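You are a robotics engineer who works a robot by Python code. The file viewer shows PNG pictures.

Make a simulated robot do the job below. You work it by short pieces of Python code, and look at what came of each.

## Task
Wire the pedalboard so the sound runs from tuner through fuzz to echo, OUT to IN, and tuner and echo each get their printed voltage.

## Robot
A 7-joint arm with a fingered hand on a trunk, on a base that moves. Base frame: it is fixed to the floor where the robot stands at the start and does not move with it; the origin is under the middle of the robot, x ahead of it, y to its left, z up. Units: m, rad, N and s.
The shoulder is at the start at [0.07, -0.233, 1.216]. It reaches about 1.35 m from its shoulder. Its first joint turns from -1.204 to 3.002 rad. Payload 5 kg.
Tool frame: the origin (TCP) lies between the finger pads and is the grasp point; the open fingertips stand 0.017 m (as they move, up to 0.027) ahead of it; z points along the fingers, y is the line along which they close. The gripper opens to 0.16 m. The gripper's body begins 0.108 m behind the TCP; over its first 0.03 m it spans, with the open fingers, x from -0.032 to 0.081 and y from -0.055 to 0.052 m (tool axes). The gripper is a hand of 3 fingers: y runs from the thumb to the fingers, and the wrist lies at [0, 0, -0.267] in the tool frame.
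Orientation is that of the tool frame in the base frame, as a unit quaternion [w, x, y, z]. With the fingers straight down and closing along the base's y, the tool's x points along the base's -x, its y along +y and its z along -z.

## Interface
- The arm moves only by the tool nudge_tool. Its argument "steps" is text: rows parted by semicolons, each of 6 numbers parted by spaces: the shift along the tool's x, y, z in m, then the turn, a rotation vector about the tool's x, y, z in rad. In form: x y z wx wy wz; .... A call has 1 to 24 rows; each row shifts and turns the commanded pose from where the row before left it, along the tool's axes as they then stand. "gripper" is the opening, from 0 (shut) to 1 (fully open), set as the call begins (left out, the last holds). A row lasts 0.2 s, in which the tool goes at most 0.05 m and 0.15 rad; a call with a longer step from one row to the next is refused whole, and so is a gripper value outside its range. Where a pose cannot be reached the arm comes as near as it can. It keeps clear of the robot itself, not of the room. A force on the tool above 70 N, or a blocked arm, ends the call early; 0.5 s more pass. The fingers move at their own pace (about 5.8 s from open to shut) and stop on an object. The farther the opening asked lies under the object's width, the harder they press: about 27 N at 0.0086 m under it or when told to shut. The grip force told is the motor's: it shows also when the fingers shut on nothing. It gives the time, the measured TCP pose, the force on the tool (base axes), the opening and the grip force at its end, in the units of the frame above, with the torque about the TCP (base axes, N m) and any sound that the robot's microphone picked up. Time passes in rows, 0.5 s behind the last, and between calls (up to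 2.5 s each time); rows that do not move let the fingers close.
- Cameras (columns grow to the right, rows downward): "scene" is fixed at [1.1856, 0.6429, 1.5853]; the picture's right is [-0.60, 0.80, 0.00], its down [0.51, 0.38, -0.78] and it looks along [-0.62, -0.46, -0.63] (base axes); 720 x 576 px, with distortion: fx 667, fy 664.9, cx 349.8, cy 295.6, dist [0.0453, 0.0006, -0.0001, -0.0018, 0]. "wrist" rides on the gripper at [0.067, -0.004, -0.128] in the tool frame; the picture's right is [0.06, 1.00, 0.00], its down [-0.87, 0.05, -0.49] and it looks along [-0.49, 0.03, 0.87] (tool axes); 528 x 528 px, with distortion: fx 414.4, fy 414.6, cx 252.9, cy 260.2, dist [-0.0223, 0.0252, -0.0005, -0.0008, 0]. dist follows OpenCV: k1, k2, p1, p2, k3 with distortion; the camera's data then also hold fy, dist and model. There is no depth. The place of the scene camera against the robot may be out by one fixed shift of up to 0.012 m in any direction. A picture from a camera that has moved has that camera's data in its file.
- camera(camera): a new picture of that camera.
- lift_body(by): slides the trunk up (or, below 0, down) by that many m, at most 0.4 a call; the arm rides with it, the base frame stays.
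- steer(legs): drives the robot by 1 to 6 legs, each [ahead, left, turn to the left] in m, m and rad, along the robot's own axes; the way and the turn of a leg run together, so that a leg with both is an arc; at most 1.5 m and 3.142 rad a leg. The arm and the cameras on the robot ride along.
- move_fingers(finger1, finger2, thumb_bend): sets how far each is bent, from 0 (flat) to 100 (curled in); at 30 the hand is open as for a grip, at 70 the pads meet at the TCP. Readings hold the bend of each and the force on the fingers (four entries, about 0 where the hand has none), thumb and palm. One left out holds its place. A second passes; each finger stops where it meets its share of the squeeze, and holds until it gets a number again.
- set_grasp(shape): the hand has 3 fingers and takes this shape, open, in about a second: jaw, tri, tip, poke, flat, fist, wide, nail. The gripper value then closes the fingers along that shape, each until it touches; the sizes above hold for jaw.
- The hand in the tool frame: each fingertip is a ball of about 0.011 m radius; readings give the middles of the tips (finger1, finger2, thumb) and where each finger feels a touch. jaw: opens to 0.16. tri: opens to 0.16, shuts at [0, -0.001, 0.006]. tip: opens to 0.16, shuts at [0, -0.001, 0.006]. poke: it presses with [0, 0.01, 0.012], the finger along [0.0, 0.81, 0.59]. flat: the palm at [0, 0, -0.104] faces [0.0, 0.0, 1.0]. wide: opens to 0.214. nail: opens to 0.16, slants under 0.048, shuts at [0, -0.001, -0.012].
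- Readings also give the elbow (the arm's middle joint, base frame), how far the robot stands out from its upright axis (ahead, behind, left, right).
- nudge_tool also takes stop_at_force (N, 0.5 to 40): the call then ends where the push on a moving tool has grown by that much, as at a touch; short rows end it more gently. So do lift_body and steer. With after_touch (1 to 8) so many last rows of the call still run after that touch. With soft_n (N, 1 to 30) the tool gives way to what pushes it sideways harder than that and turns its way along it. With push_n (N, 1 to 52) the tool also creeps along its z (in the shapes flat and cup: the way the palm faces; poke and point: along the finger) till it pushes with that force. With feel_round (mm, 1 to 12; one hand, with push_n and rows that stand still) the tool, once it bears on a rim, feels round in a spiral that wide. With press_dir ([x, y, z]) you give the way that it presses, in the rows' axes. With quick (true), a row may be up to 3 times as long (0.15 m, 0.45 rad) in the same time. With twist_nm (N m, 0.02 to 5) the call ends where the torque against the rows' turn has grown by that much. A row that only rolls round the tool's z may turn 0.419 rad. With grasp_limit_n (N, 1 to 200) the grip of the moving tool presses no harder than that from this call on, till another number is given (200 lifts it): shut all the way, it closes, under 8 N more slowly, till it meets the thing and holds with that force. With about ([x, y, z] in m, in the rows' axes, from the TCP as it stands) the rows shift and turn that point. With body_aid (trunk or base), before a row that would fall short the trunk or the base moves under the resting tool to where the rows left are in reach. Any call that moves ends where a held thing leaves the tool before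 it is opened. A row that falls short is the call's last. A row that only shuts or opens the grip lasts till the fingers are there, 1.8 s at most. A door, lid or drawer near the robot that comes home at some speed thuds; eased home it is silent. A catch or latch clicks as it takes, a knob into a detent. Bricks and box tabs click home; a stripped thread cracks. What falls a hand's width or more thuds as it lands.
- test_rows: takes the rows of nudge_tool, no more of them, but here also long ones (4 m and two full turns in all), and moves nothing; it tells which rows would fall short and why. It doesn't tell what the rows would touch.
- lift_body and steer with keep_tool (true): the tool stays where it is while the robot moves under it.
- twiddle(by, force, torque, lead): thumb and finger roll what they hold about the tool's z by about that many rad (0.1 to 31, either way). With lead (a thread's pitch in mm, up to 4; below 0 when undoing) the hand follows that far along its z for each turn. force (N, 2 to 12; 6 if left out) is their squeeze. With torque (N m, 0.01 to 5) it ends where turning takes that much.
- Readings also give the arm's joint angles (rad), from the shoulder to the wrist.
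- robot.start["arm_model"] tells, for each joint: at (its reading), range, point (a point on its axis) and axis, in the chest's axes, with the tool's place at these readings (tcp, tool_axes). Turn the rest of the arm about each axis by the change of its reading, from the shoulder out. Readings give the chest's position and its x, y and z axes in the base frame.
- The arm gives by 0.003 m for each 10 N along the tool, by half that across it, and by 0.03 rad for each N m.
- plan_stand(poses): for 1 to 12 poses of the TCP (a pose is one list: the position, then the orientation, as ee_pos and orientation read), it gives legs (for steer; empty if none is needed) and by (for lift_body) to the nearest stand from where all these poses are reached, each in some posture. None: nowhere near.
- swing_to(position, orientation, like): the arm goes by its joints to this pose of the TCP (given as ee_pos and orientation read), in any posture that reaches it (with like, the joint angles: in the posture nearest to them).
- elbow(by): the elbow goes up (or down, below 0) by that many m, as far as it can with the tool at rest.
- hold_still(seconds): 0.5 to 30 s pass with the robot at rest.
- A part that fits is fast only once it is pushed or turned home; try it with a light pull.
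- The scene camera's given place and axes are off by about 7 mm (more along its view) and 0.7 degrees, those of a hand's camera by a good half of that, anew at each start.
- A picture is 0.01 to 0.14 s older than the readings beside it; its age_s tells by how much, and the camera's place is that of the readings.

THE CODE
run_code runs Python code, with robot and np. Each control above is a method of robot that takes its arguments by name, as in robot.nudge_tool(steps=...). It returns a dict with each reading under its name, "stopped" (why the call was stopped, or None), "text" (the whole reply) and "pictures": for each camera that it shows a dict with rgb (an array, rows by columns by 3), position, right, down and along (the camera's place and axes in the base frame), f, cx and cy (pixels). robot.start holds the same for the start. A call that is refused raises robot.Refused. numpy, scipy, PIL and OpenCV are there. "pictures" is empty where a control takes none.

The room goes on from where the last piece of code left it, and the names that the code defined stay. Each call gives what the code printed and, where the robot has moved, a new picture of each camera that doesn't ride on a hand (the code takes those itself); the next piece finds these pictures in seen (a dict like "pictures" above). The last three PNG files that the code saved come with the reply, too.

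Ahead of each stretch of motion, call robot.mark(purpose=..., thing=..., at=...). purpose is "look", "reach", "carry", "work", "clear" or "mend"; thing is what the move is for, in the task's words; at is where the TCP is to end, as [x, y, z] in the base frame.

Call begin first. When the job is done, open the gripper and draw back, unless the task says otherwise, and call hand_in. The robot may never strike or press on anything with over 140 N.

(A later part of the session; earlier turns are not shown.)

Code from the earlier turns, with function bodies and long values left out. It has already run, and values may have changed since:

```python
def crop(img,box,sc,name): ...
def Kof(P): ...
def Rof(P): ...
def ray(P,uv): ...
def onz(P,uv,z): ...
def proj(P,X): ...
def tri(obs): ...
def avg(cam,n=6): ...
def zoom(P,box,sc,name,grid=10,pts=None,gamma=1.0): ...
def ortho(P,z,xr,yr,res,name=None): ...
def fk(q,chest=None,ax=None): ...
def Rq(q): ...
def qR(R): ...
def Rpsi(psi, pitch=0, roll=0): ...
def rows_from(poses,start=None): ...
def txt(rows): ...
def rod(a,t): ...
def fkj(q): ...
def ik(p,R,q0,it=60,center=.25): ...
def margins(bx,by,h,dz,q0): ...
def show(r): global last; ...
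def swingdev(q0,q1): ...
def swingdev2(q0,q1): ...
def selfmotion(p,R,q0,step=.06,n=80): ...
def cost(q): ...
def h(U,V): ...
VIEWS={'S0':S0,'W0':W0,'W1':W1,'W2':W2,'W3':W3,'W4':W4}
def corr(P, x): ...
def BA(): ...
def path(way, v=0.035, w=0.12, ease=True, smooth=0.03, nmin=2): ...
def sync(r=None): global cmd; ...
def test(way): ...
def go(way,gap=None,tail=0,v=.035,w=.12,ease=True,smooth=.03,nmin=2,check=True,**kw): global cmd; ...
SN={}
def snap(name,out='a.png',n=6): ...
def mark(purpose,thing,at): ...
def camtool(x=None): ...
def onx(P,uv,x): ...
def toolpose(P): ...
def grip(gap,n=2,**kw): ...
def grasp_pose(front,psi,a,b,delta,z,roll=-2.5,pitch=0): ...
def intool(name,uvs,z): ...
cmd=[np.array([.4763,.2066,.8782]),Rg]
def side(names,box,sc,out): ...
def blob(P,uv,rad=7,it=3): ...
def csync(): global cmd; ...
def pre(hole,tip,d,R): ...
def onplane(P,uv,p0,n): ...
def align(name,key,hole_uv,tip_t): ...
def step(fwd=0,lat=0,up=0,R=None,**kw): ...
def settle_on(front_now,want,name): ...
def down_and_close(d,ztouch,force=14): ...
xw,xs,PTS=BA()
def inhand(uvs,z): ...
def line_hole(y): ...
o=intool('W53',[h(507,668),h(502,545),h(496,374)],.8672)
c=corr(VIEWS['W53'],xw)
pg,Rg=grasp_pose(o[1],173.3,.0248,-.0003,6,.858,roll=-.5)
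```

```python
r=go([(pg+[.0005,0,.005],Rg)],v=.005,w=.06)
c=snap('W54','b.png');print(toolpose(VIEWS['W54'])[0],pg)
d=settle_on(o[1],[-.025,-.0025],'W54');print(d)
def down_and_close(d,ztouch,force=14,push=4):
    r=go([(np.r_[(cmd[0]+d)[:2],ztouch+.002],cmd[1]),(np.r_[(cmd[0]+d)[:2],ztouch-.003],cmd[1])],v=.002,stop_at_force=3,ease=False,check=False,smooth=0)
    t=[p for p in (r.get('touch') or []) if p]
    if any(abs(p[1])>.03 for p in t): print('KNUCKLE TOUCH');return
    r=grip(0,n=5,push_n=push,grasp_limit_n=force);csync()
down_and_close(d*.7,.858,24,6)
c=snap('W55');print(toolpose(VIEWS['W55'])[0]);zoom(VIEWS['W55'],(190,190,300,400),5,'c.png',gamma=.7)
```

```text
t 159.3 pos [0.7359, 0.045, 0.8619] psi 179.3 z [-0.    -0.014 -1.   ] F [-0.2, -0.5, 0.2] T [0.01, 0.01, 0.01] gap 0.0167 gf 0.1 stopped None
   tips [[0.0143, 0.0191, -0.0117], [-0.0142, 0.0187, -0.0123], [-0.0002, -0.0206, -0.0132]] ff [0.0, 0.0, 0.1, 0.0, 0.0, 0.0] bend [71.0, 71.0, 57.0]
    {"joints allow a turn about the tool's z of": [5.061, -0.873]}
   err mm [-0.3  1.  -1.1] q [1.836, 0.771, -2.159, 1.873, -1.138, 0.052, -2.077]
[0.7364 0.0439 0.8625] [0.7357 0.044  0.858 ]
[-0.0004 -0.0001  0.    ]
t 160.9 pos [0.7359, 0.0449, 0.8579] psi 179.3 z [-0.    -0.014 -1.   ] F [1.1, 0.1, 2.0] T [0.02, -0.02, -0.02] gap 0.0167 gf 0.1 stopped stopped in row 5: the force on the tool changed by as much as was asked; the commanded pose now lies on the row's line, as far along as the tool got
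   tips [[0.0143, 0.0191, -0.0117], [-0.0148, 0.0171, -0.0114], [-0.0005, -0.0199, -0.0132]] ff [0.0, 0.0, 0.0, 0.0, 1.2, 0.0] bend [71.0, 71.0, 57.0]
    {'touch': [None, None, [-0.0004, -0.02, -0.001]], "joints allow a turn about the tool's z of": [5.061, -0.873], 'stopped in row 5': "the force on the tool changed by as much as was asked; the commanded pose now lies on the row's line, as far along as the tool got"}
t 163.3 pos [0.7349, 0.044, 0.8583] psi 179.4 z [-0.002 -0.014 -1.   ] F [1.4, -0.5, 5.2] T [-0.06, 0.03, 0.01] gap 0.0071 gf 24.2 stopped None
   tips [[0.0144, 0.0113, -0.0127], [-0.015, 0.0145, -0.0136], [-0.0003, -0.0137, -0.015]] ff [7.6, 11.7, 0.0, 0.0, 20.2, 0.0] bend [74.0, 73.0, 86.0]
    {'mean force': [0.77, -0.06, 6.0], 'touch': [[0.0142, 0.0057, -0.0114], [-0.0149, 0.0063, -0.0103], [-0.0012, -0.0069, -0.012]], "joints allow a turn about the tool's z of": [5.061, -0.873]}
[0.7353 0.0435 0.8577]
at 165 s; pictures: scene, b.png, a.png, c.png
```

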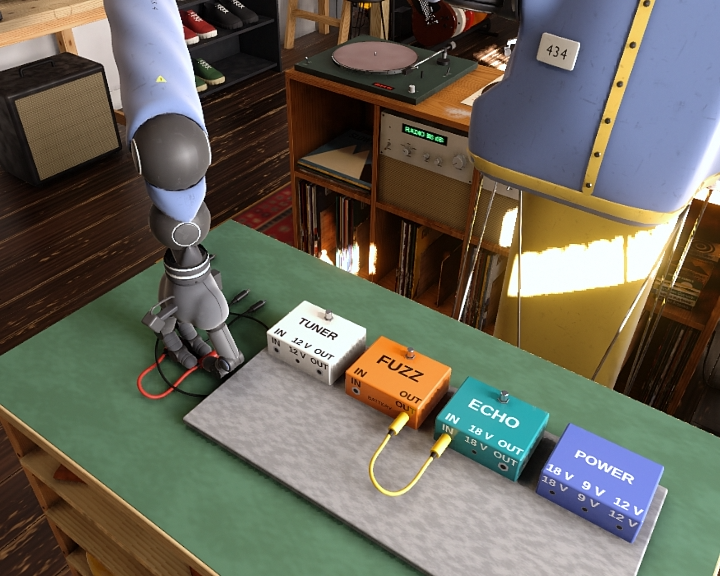

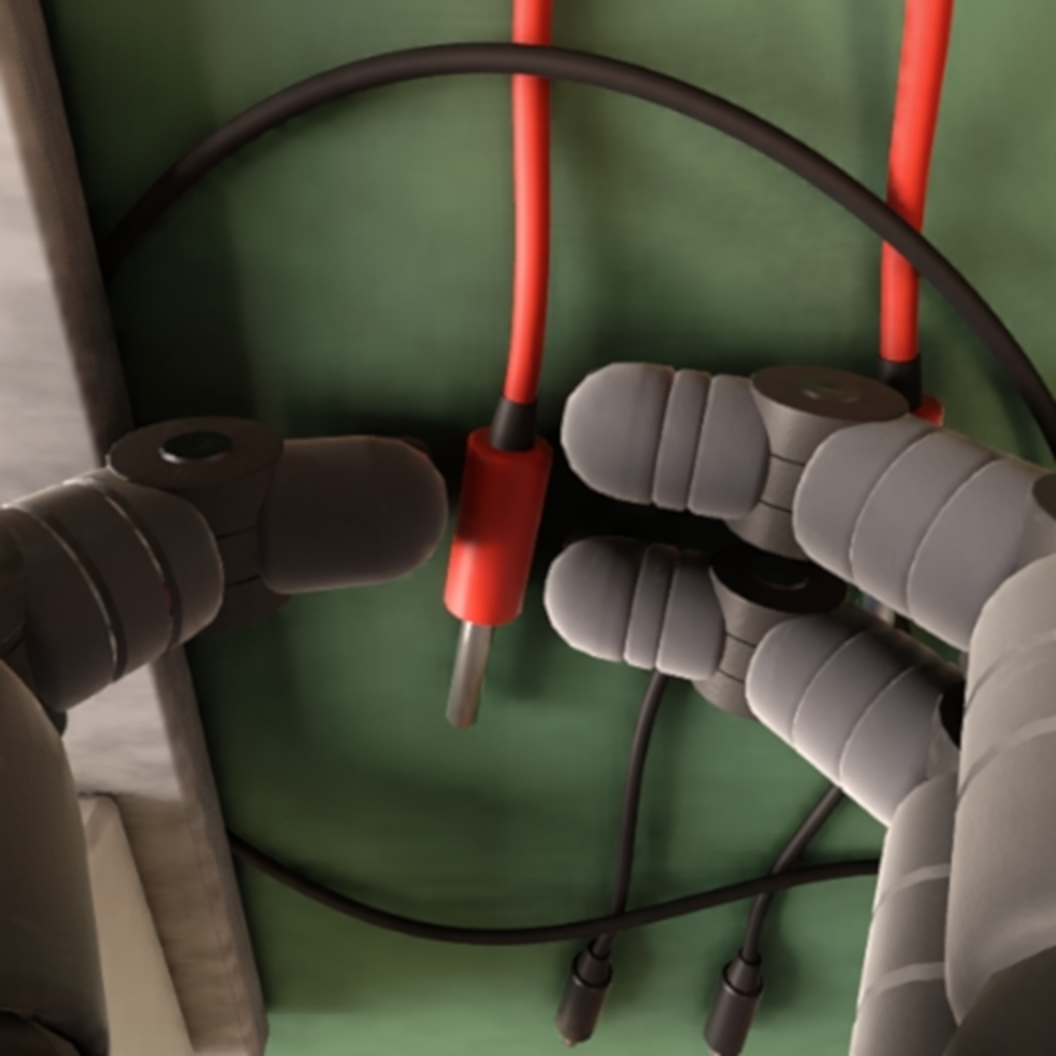

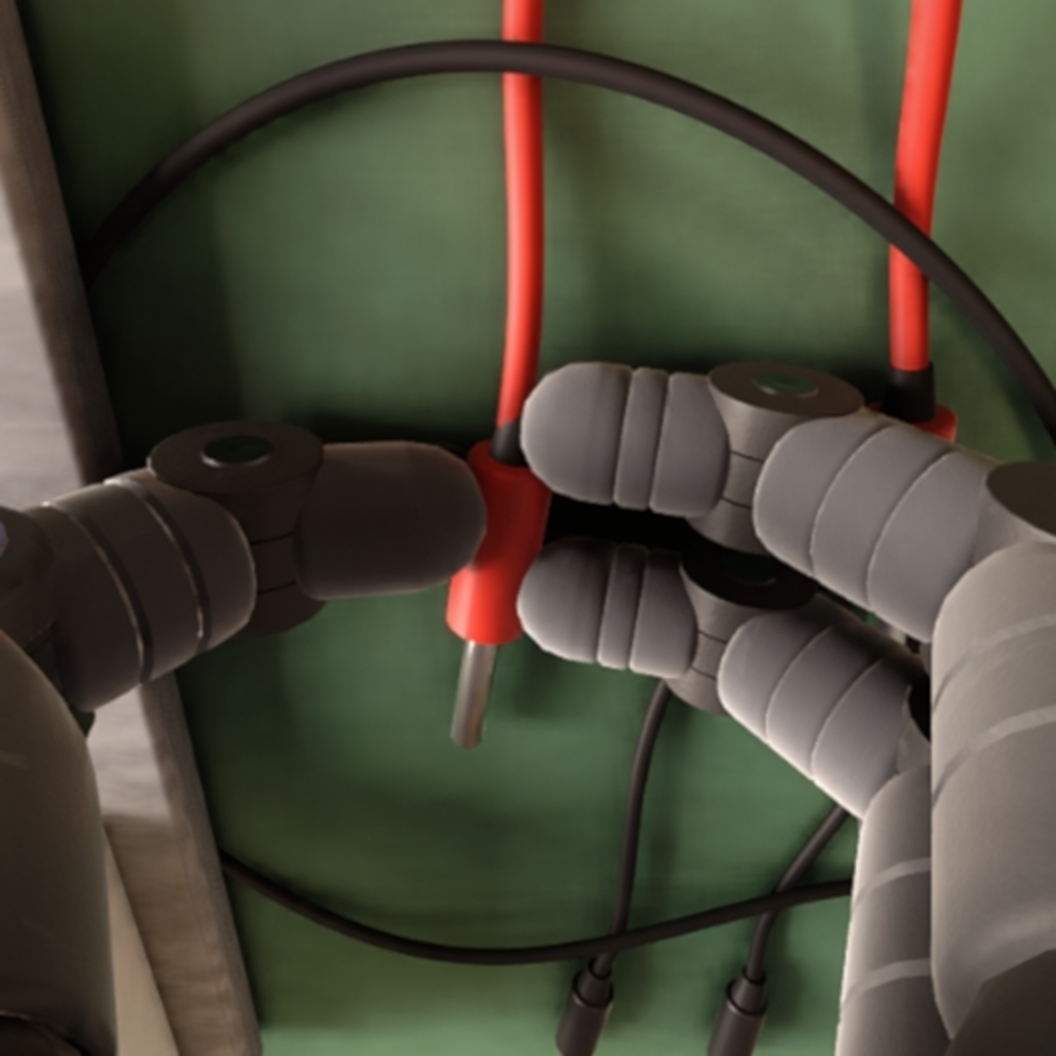

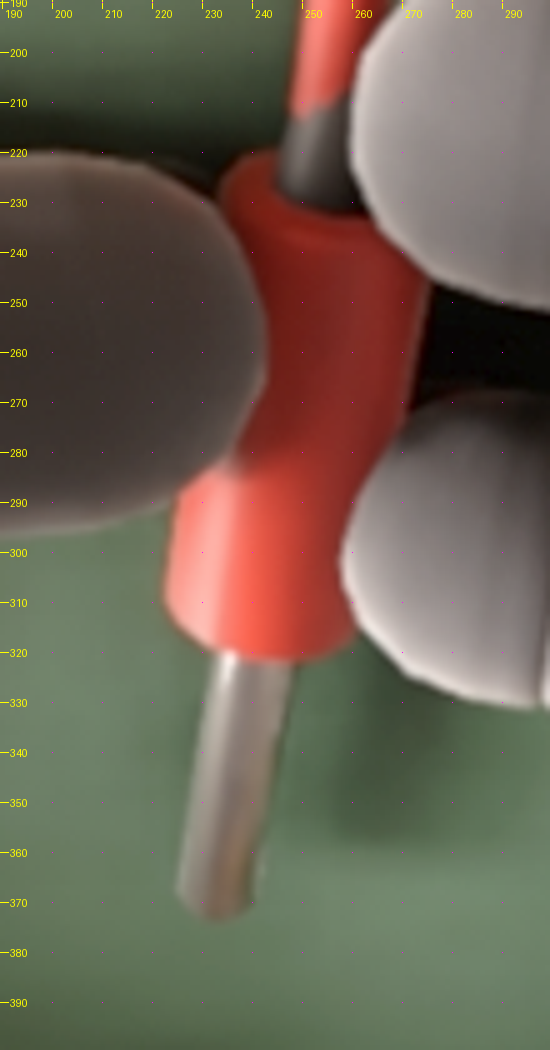

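```python
X,de=inhand([(232.8,369.7),(254.5,229.5)],-.0095)
print(test([([.70,.04,.96],Rpsi(179,-15)),([.71,.04,1.13],Rpsi(170,-40)),([.80,.21,1.14],Rpsi(130,-40)),([.80,.22,1.04],Rpsi(130,-30)),([.76,.28,.89],Rpsi(186,0))]))
mark('carry','red patch lead',[.725,.28,.885])
r=go([(cmd[0]+[-.004,0,.02],Rpsi(179,-1)),([.69,.04,.965],Rpsi(178,-20))],v=.012,w=.06,smooth=.04)
c=snap('W56');zoom(SN['W56'],(60,200,300,430),4.5,'c.png',grid=20);side(['W55','W56'],(205,200,285,380),5,'b.png')
```

```text
[[-51.3, -3.6, -9.5], [8.4, 1.2, -9.5]] len [59.9] delta 4.7
every row is in reach
t 170.0 pos [0.689, 0.0393, 0.9625] psi 178.2 z [ 0.341 -0.005 -0.94 ] F [-0.4, -0.1, -1.0] T [0.01, 0.04, 0.0] gap 0.0059 gf 23.9 stopped None
   tips [[0.0144, 0.0113, -0.0127], [-0.0164, 0.0142, -0.0123], [0.0, -0.0137, -0.0137]] ff [10.9, 9.9, 0.0, 0.1, 17.6, 0.1] bend [74.0, 73.0, 86.0]
    {'touch': [[0.0151, 0.0042, -0.0054], [-0.0144, 0.0064, -0.0114], [-0.0019, -0.0064, -0.0098]], "joints allow a turn about the tool's z of": [4.887, -1.047]}
   err mm [-1.  -0.7 -2.5] q [1.981, 0.963, -2.119, 2.241, -1.145, -0.283, -1.904]
at 170 s; pictures: scene, a.png, c.png, b.png
```

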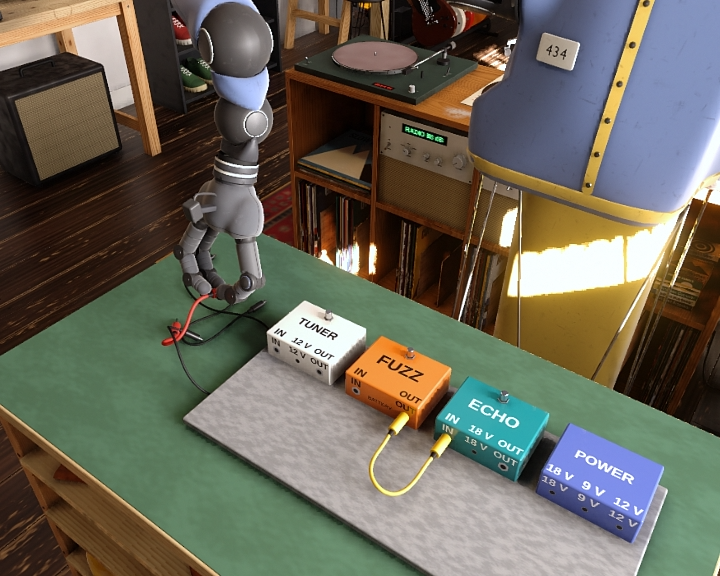

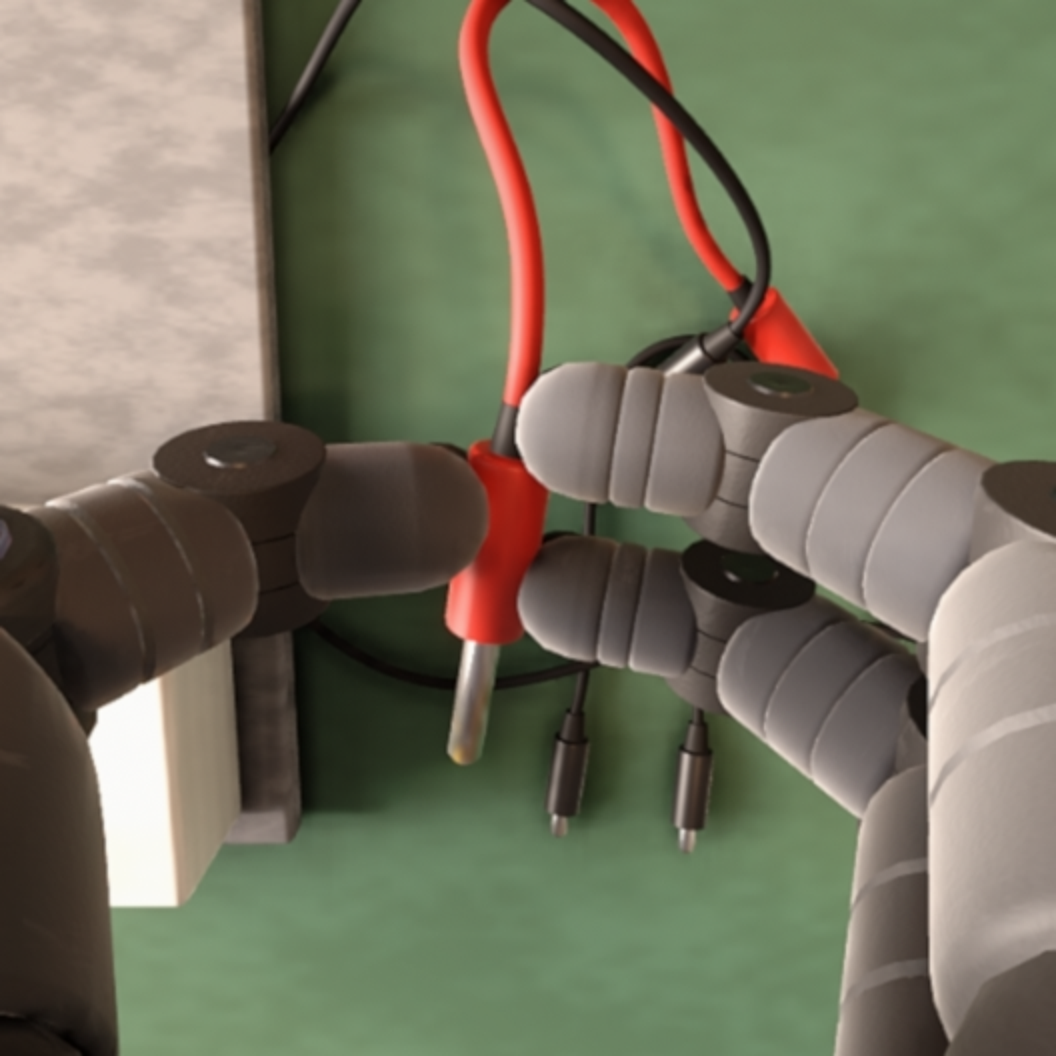

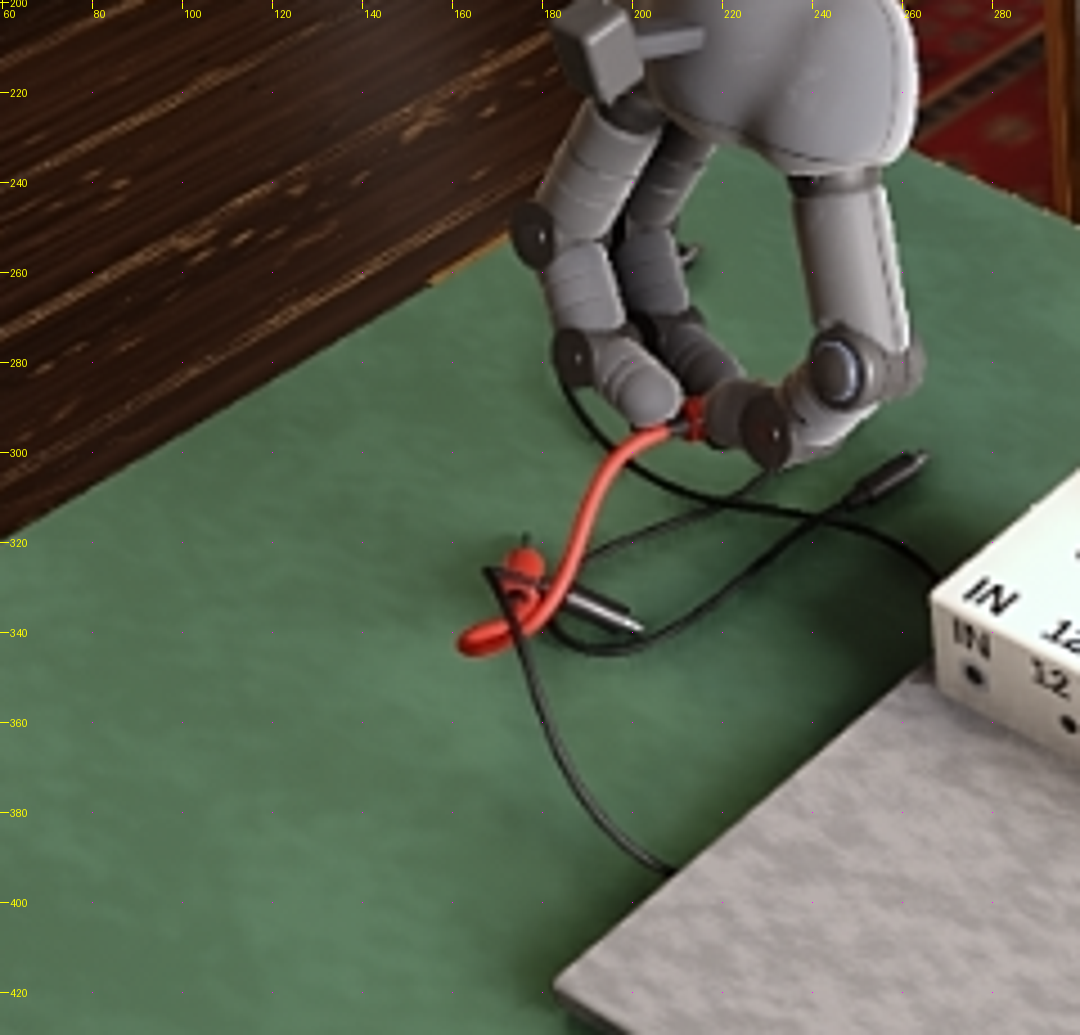

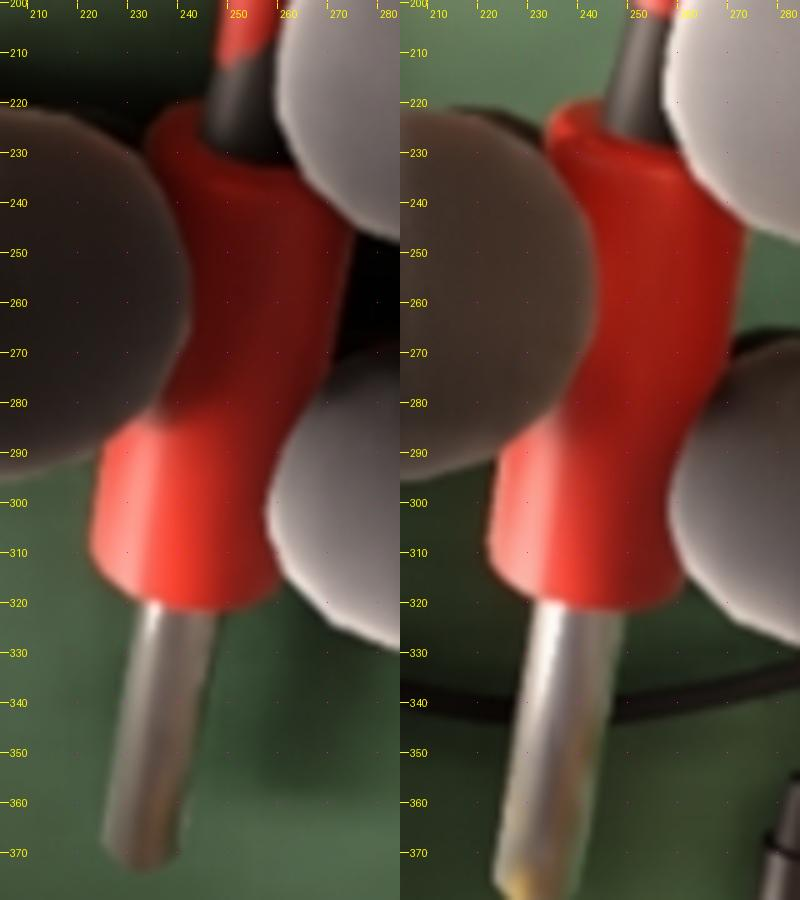

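```python
r=go([([.645,.035,.965],Rpsi(178,-38))],v=.008,w=.05)
c=snap('W57');zoom(SN['W57'],(100,200,340,430),4.5,'c.png',grid=20);side(['W56','W57'],(205,200,285,400),4,'b.png')
```

```text
t 172.2 pos [0.6442, 0.035, 0.963] psi 178.3 z [ 0.616 -0.017 -0.787] F [-0.5, 0.0, 0.1] T [0.03, 0.01, 0.01] gap 0.0059 gf 24.5 stopped None
   tips [[0.0144, 0.0113, -0.0127], [-0.0164, 0.0142, -0.0123], [0.0, -0.0137, -0.0137]] ff [10.8, 9.9, 0.1, 0.0, 17.6, 0.0] bend [74.0, 73.0, 86.0]
    {'touch': [[0.014, 0.0043, -0.0045], [-0.0147, 0.0059, -0.0117], [-0.0028, -0.0061, -0.0102]], "joints allow a turn about the tool's z of": [4.887, -1.047]}
   err mm [-0.8  0.  -2. ] q [1.929, 1.068, -2.169, 2.473, -1.077, -0.766, -1.862]
at 172 s; pictures: scene, a.png, c.png, b.png
```

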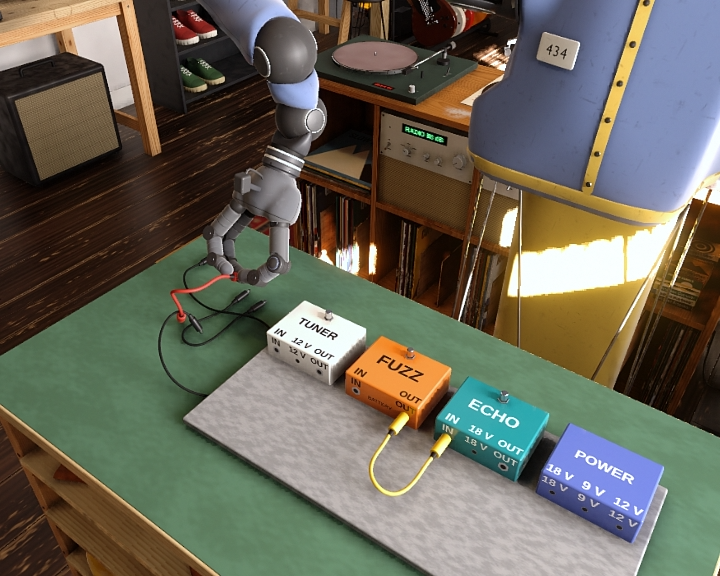

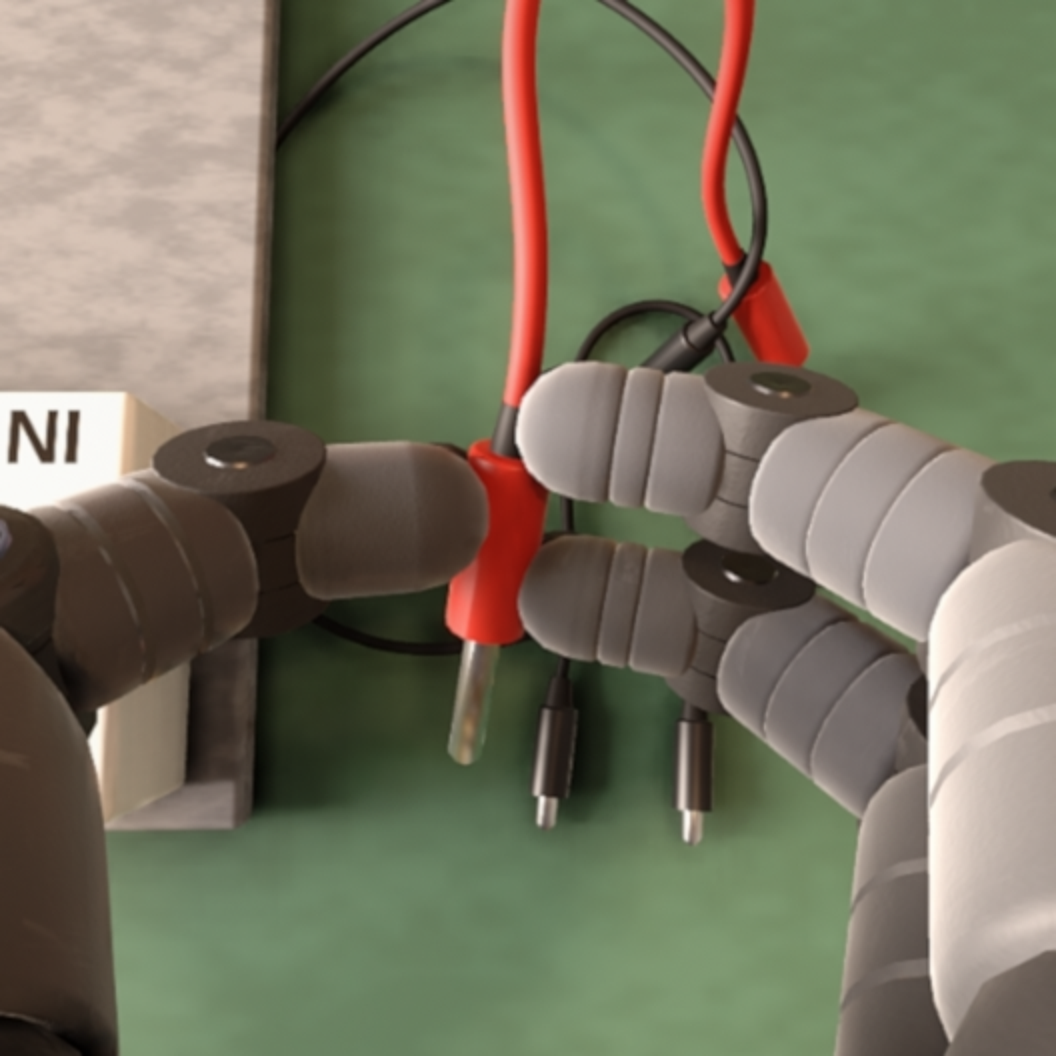

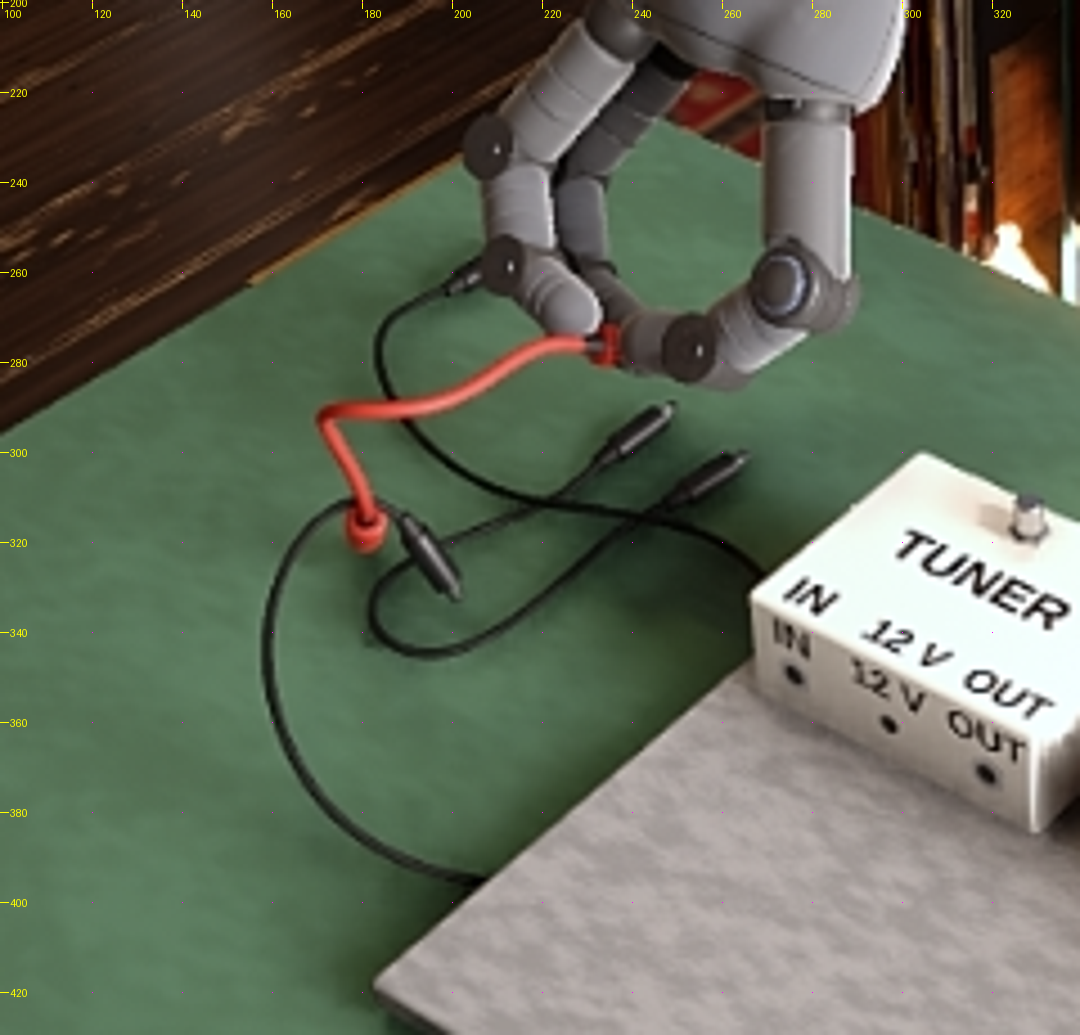

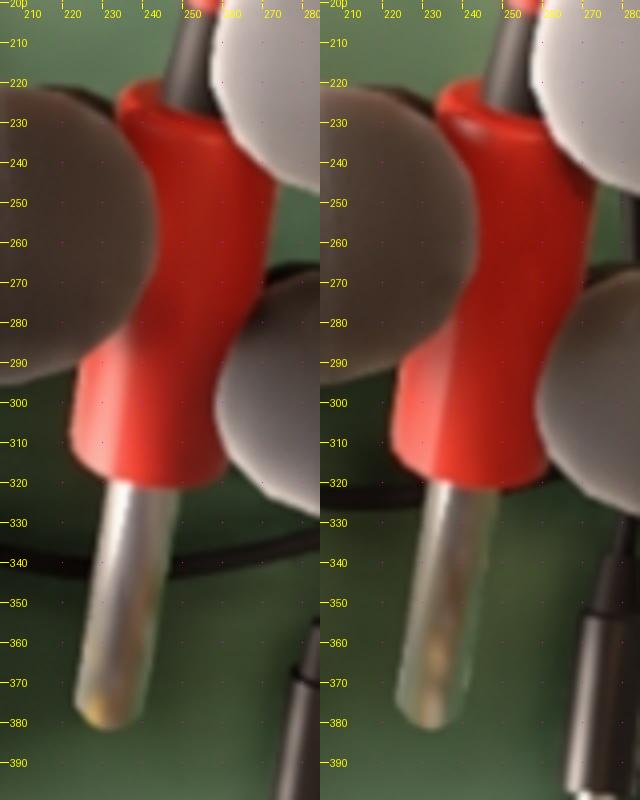

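```python
c=snap('W57',None,n=10);cs=corr(SN['W57'],xs)
zoom(VIEWS['W57'],(300,30,420,200),6,'a.png',gamma=.7);zoom(SN['W57'],(150,280,220,350),14,'b.png',gamma=.7)
print('R1 relief end',tri([(c,h(737,262)),(cs,(181,314))]),'L2 relief end',tri([(c,h(718,320)),(cs,(189,314))]))
print('R1 front',onz(c,h(785,358),.875),'L2 front',onz(cs,(200,330),.867))
```

```text
R1 relief end (array([ 0.7101, -0.0234,  0.9103]), [0.0001, 0.0001]) L2 relief end (array([ 0.6977, -0.0204,  0.9034]), [0.0001, 0.0001])
R1 front [ 0.6985 -0.0477  0.875 ] L2 front [ 0.6884 -0.0126  0.867 ]
at 172 s; pictures: a.png, b.png
```

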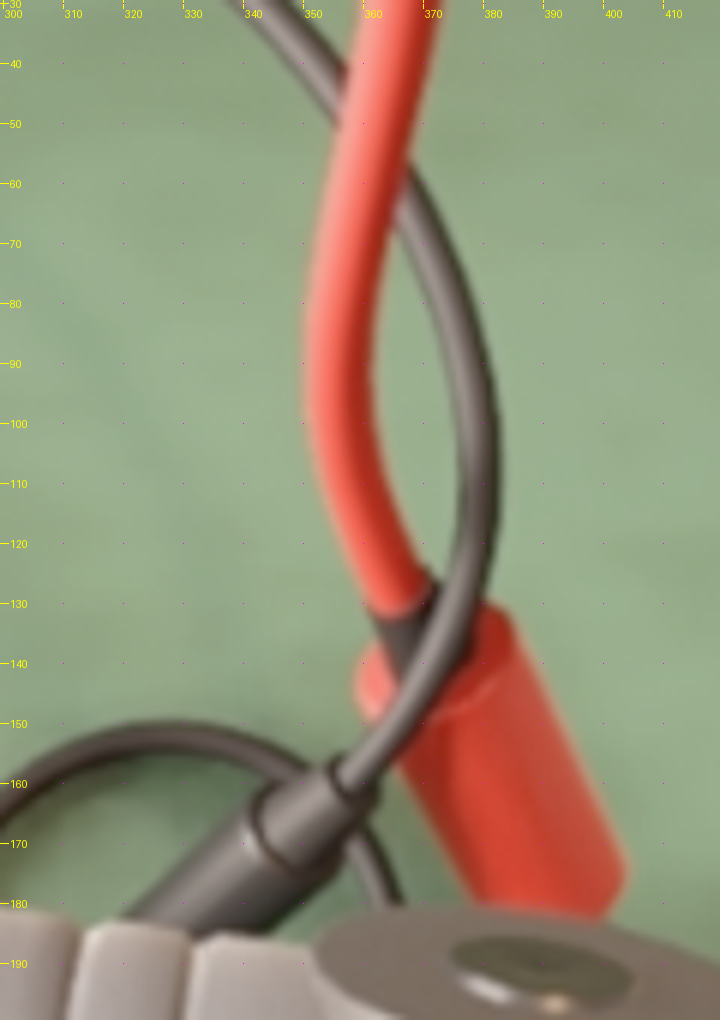

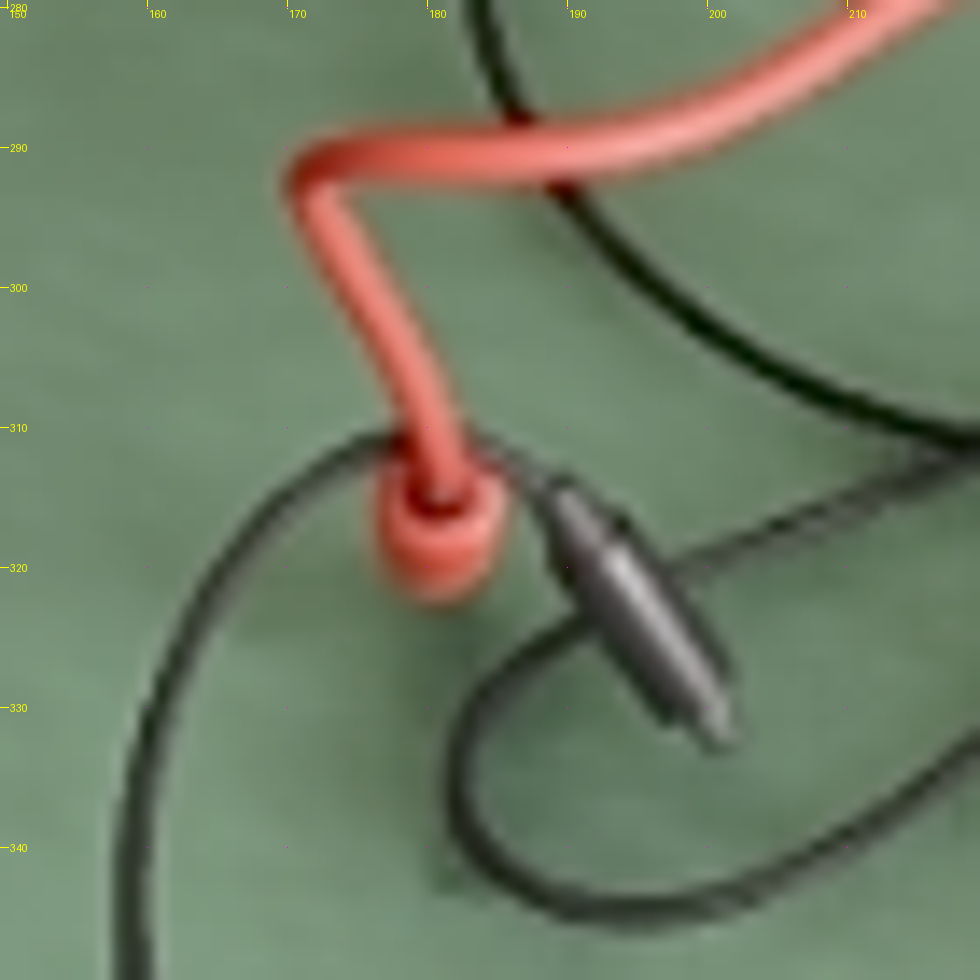

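```python
r=go([([.68,.065,1.05],Rpsi(165,-42)),([.72,.105,1.105],Rpsi(145,-42))],v=.012,w=.06,smooth=.05)
c=snap('W58');zoom(SN['W58'],(100,160,340,430),4,'c.png',grid=20);side(['W57','W58'],(205,200,285,400),4,'b.png')
```

```text
t 176.1 pos [0.7203, 0.1031, 1.103] psi 145.1 z [ 0.55  -0.378 -0.745] F [-0.8, 0.6, -0.5] T [0.03, 0.01, 0.02] gap 0.0059 gf 23.7 stopped None
   tips [[0.0144, 0.0113, -0.0127], [-0.0164, 0.0142, -0.0123], [0.0, -0.0137, -0.0137]] ff [12.4, 9.8, 0.1, 0.0, 17.7, 0.1] bend [74.0, 73.0, 86.0]
    {'touch': [[0.0146, 0.0036, -0.0047], [-0.0152, 0.0061, -0.0111], [-0.0016, -0.0063, -0.0101]], "joints allow a turn about the tool's z of": [3.665, -2.094]}
   err mm [ 0.3 -1.9 -2. ] q [2.328, 0.384, -2.346, 2.311, -1.316, -0.288, -0.775]
at 177 s; pictures: scene, a.png, c.png, b.png
```

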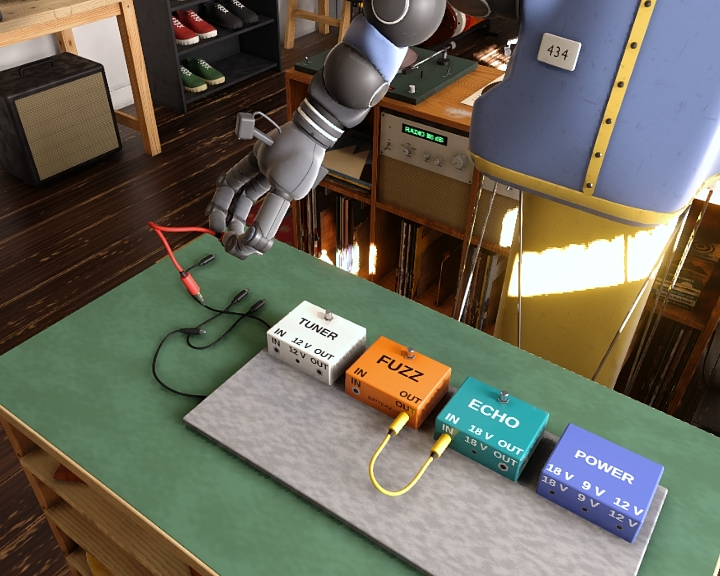

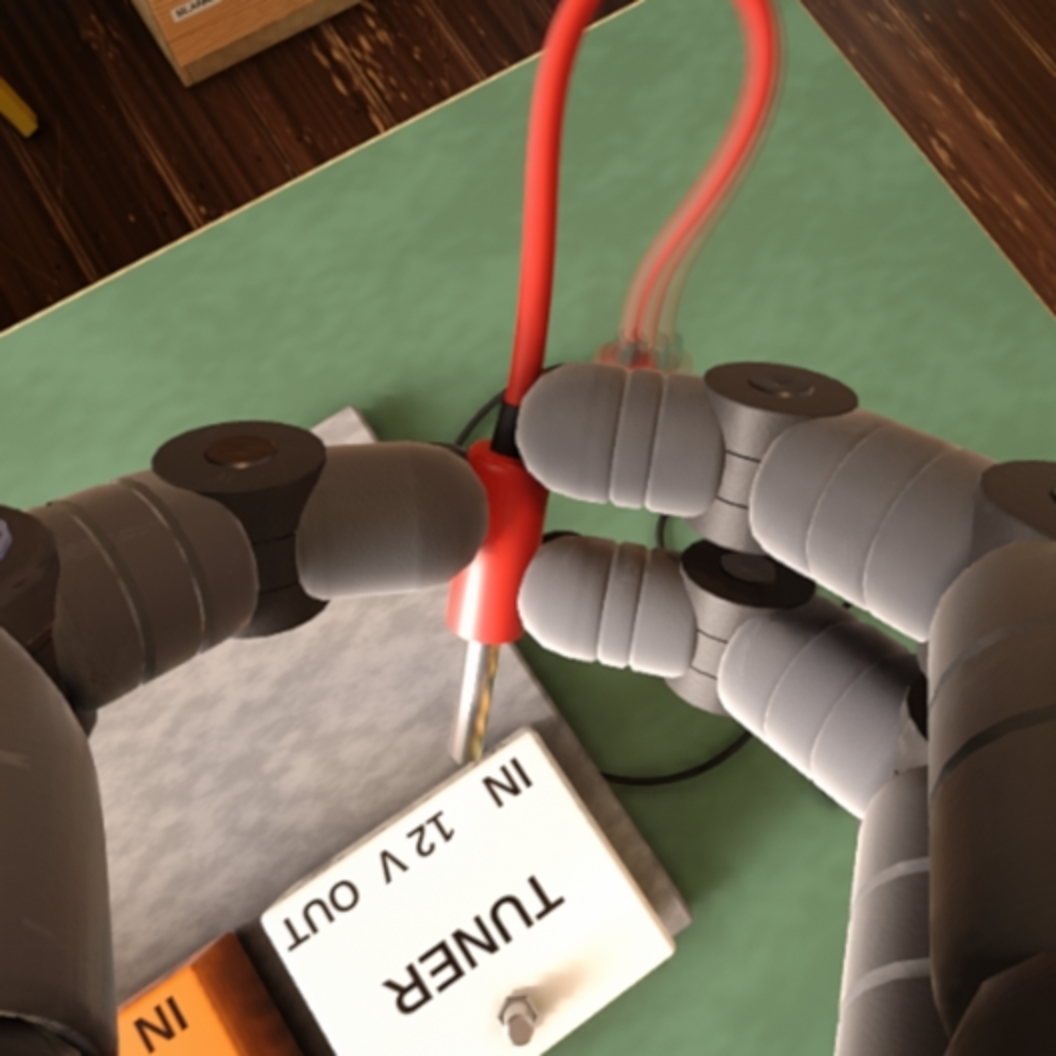

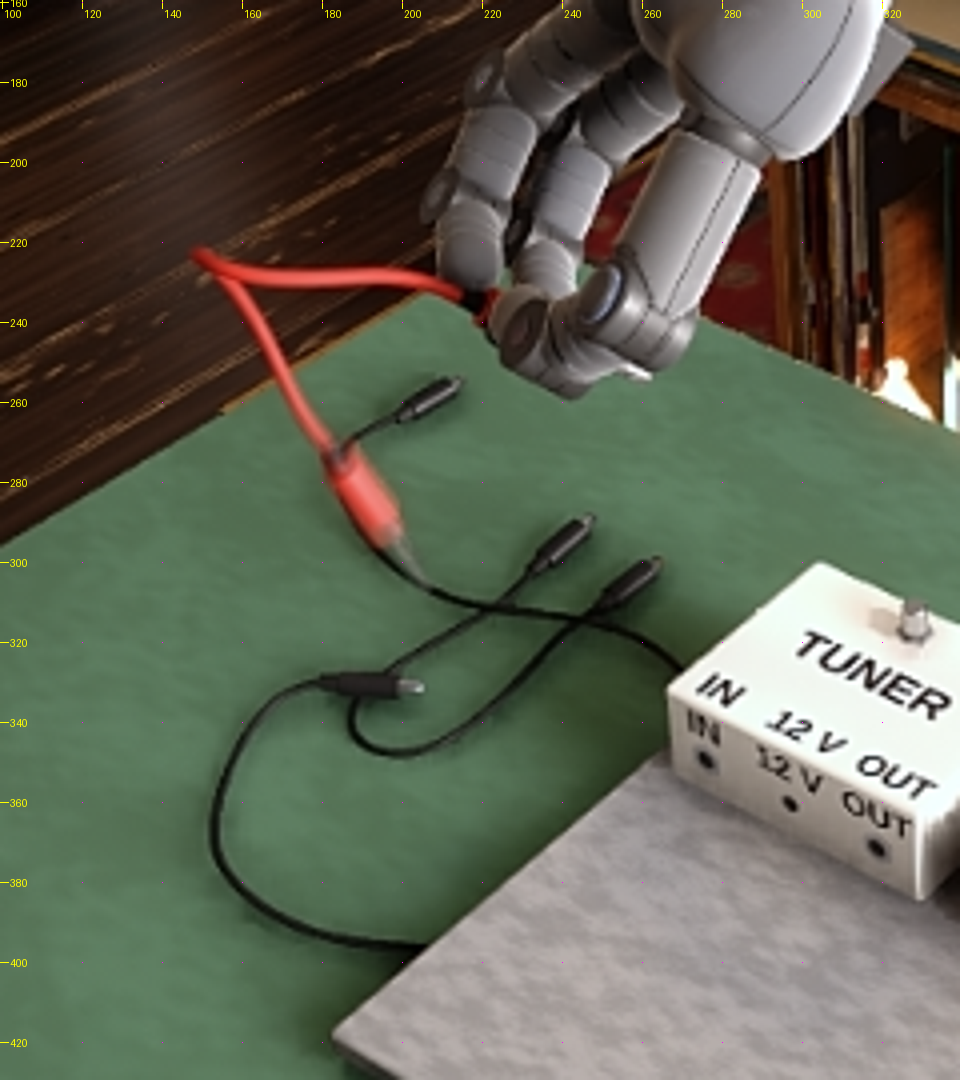

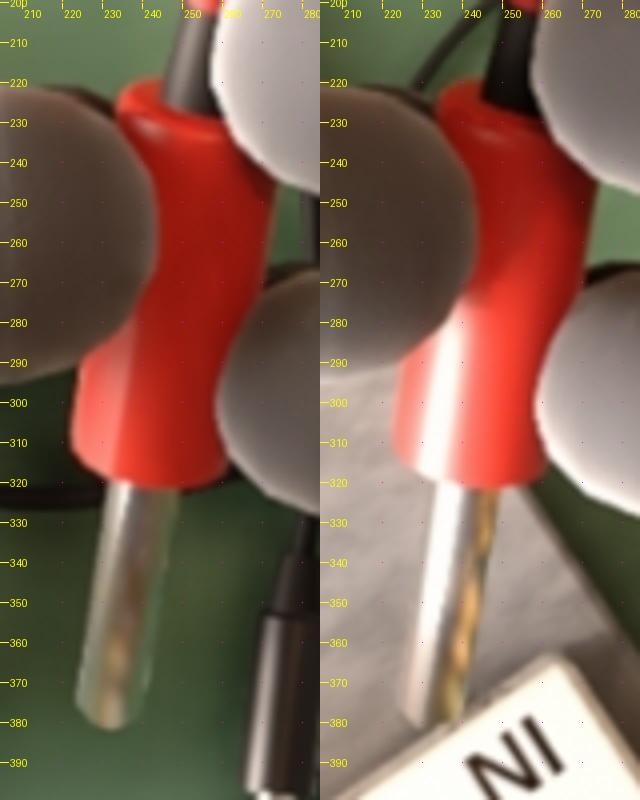

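```python
c=snap('W59');cs=corr(SN['W59'],xs);zoom(SN['W59'],(130,200,290,330),6,'c.png',grid=10)
Rr,e=tri([(c,h(638,345)),(cs,(183.5,273))]);print(Rr,e)
o,d=ray(cs,(202.5,303.5));b=(Rr-o)@d;q=np.sqrt(max(0,.068**2-np.linalg.norm(Rr-o-b*d)**2));print(o+d*(b+q),o+d*(b-q))
zoom(VIEWS['W59'],(205,195,285,395),6,'b.png',gamma=.7)
```

```text
[0.7441 0.047  1.0433] [0.0004, 0.0004]
[0.7244 0.0511 0.9783] [0.7702 0.1096 1.0379]
at 179 s; pictures: a.png, c.png, b.png
```

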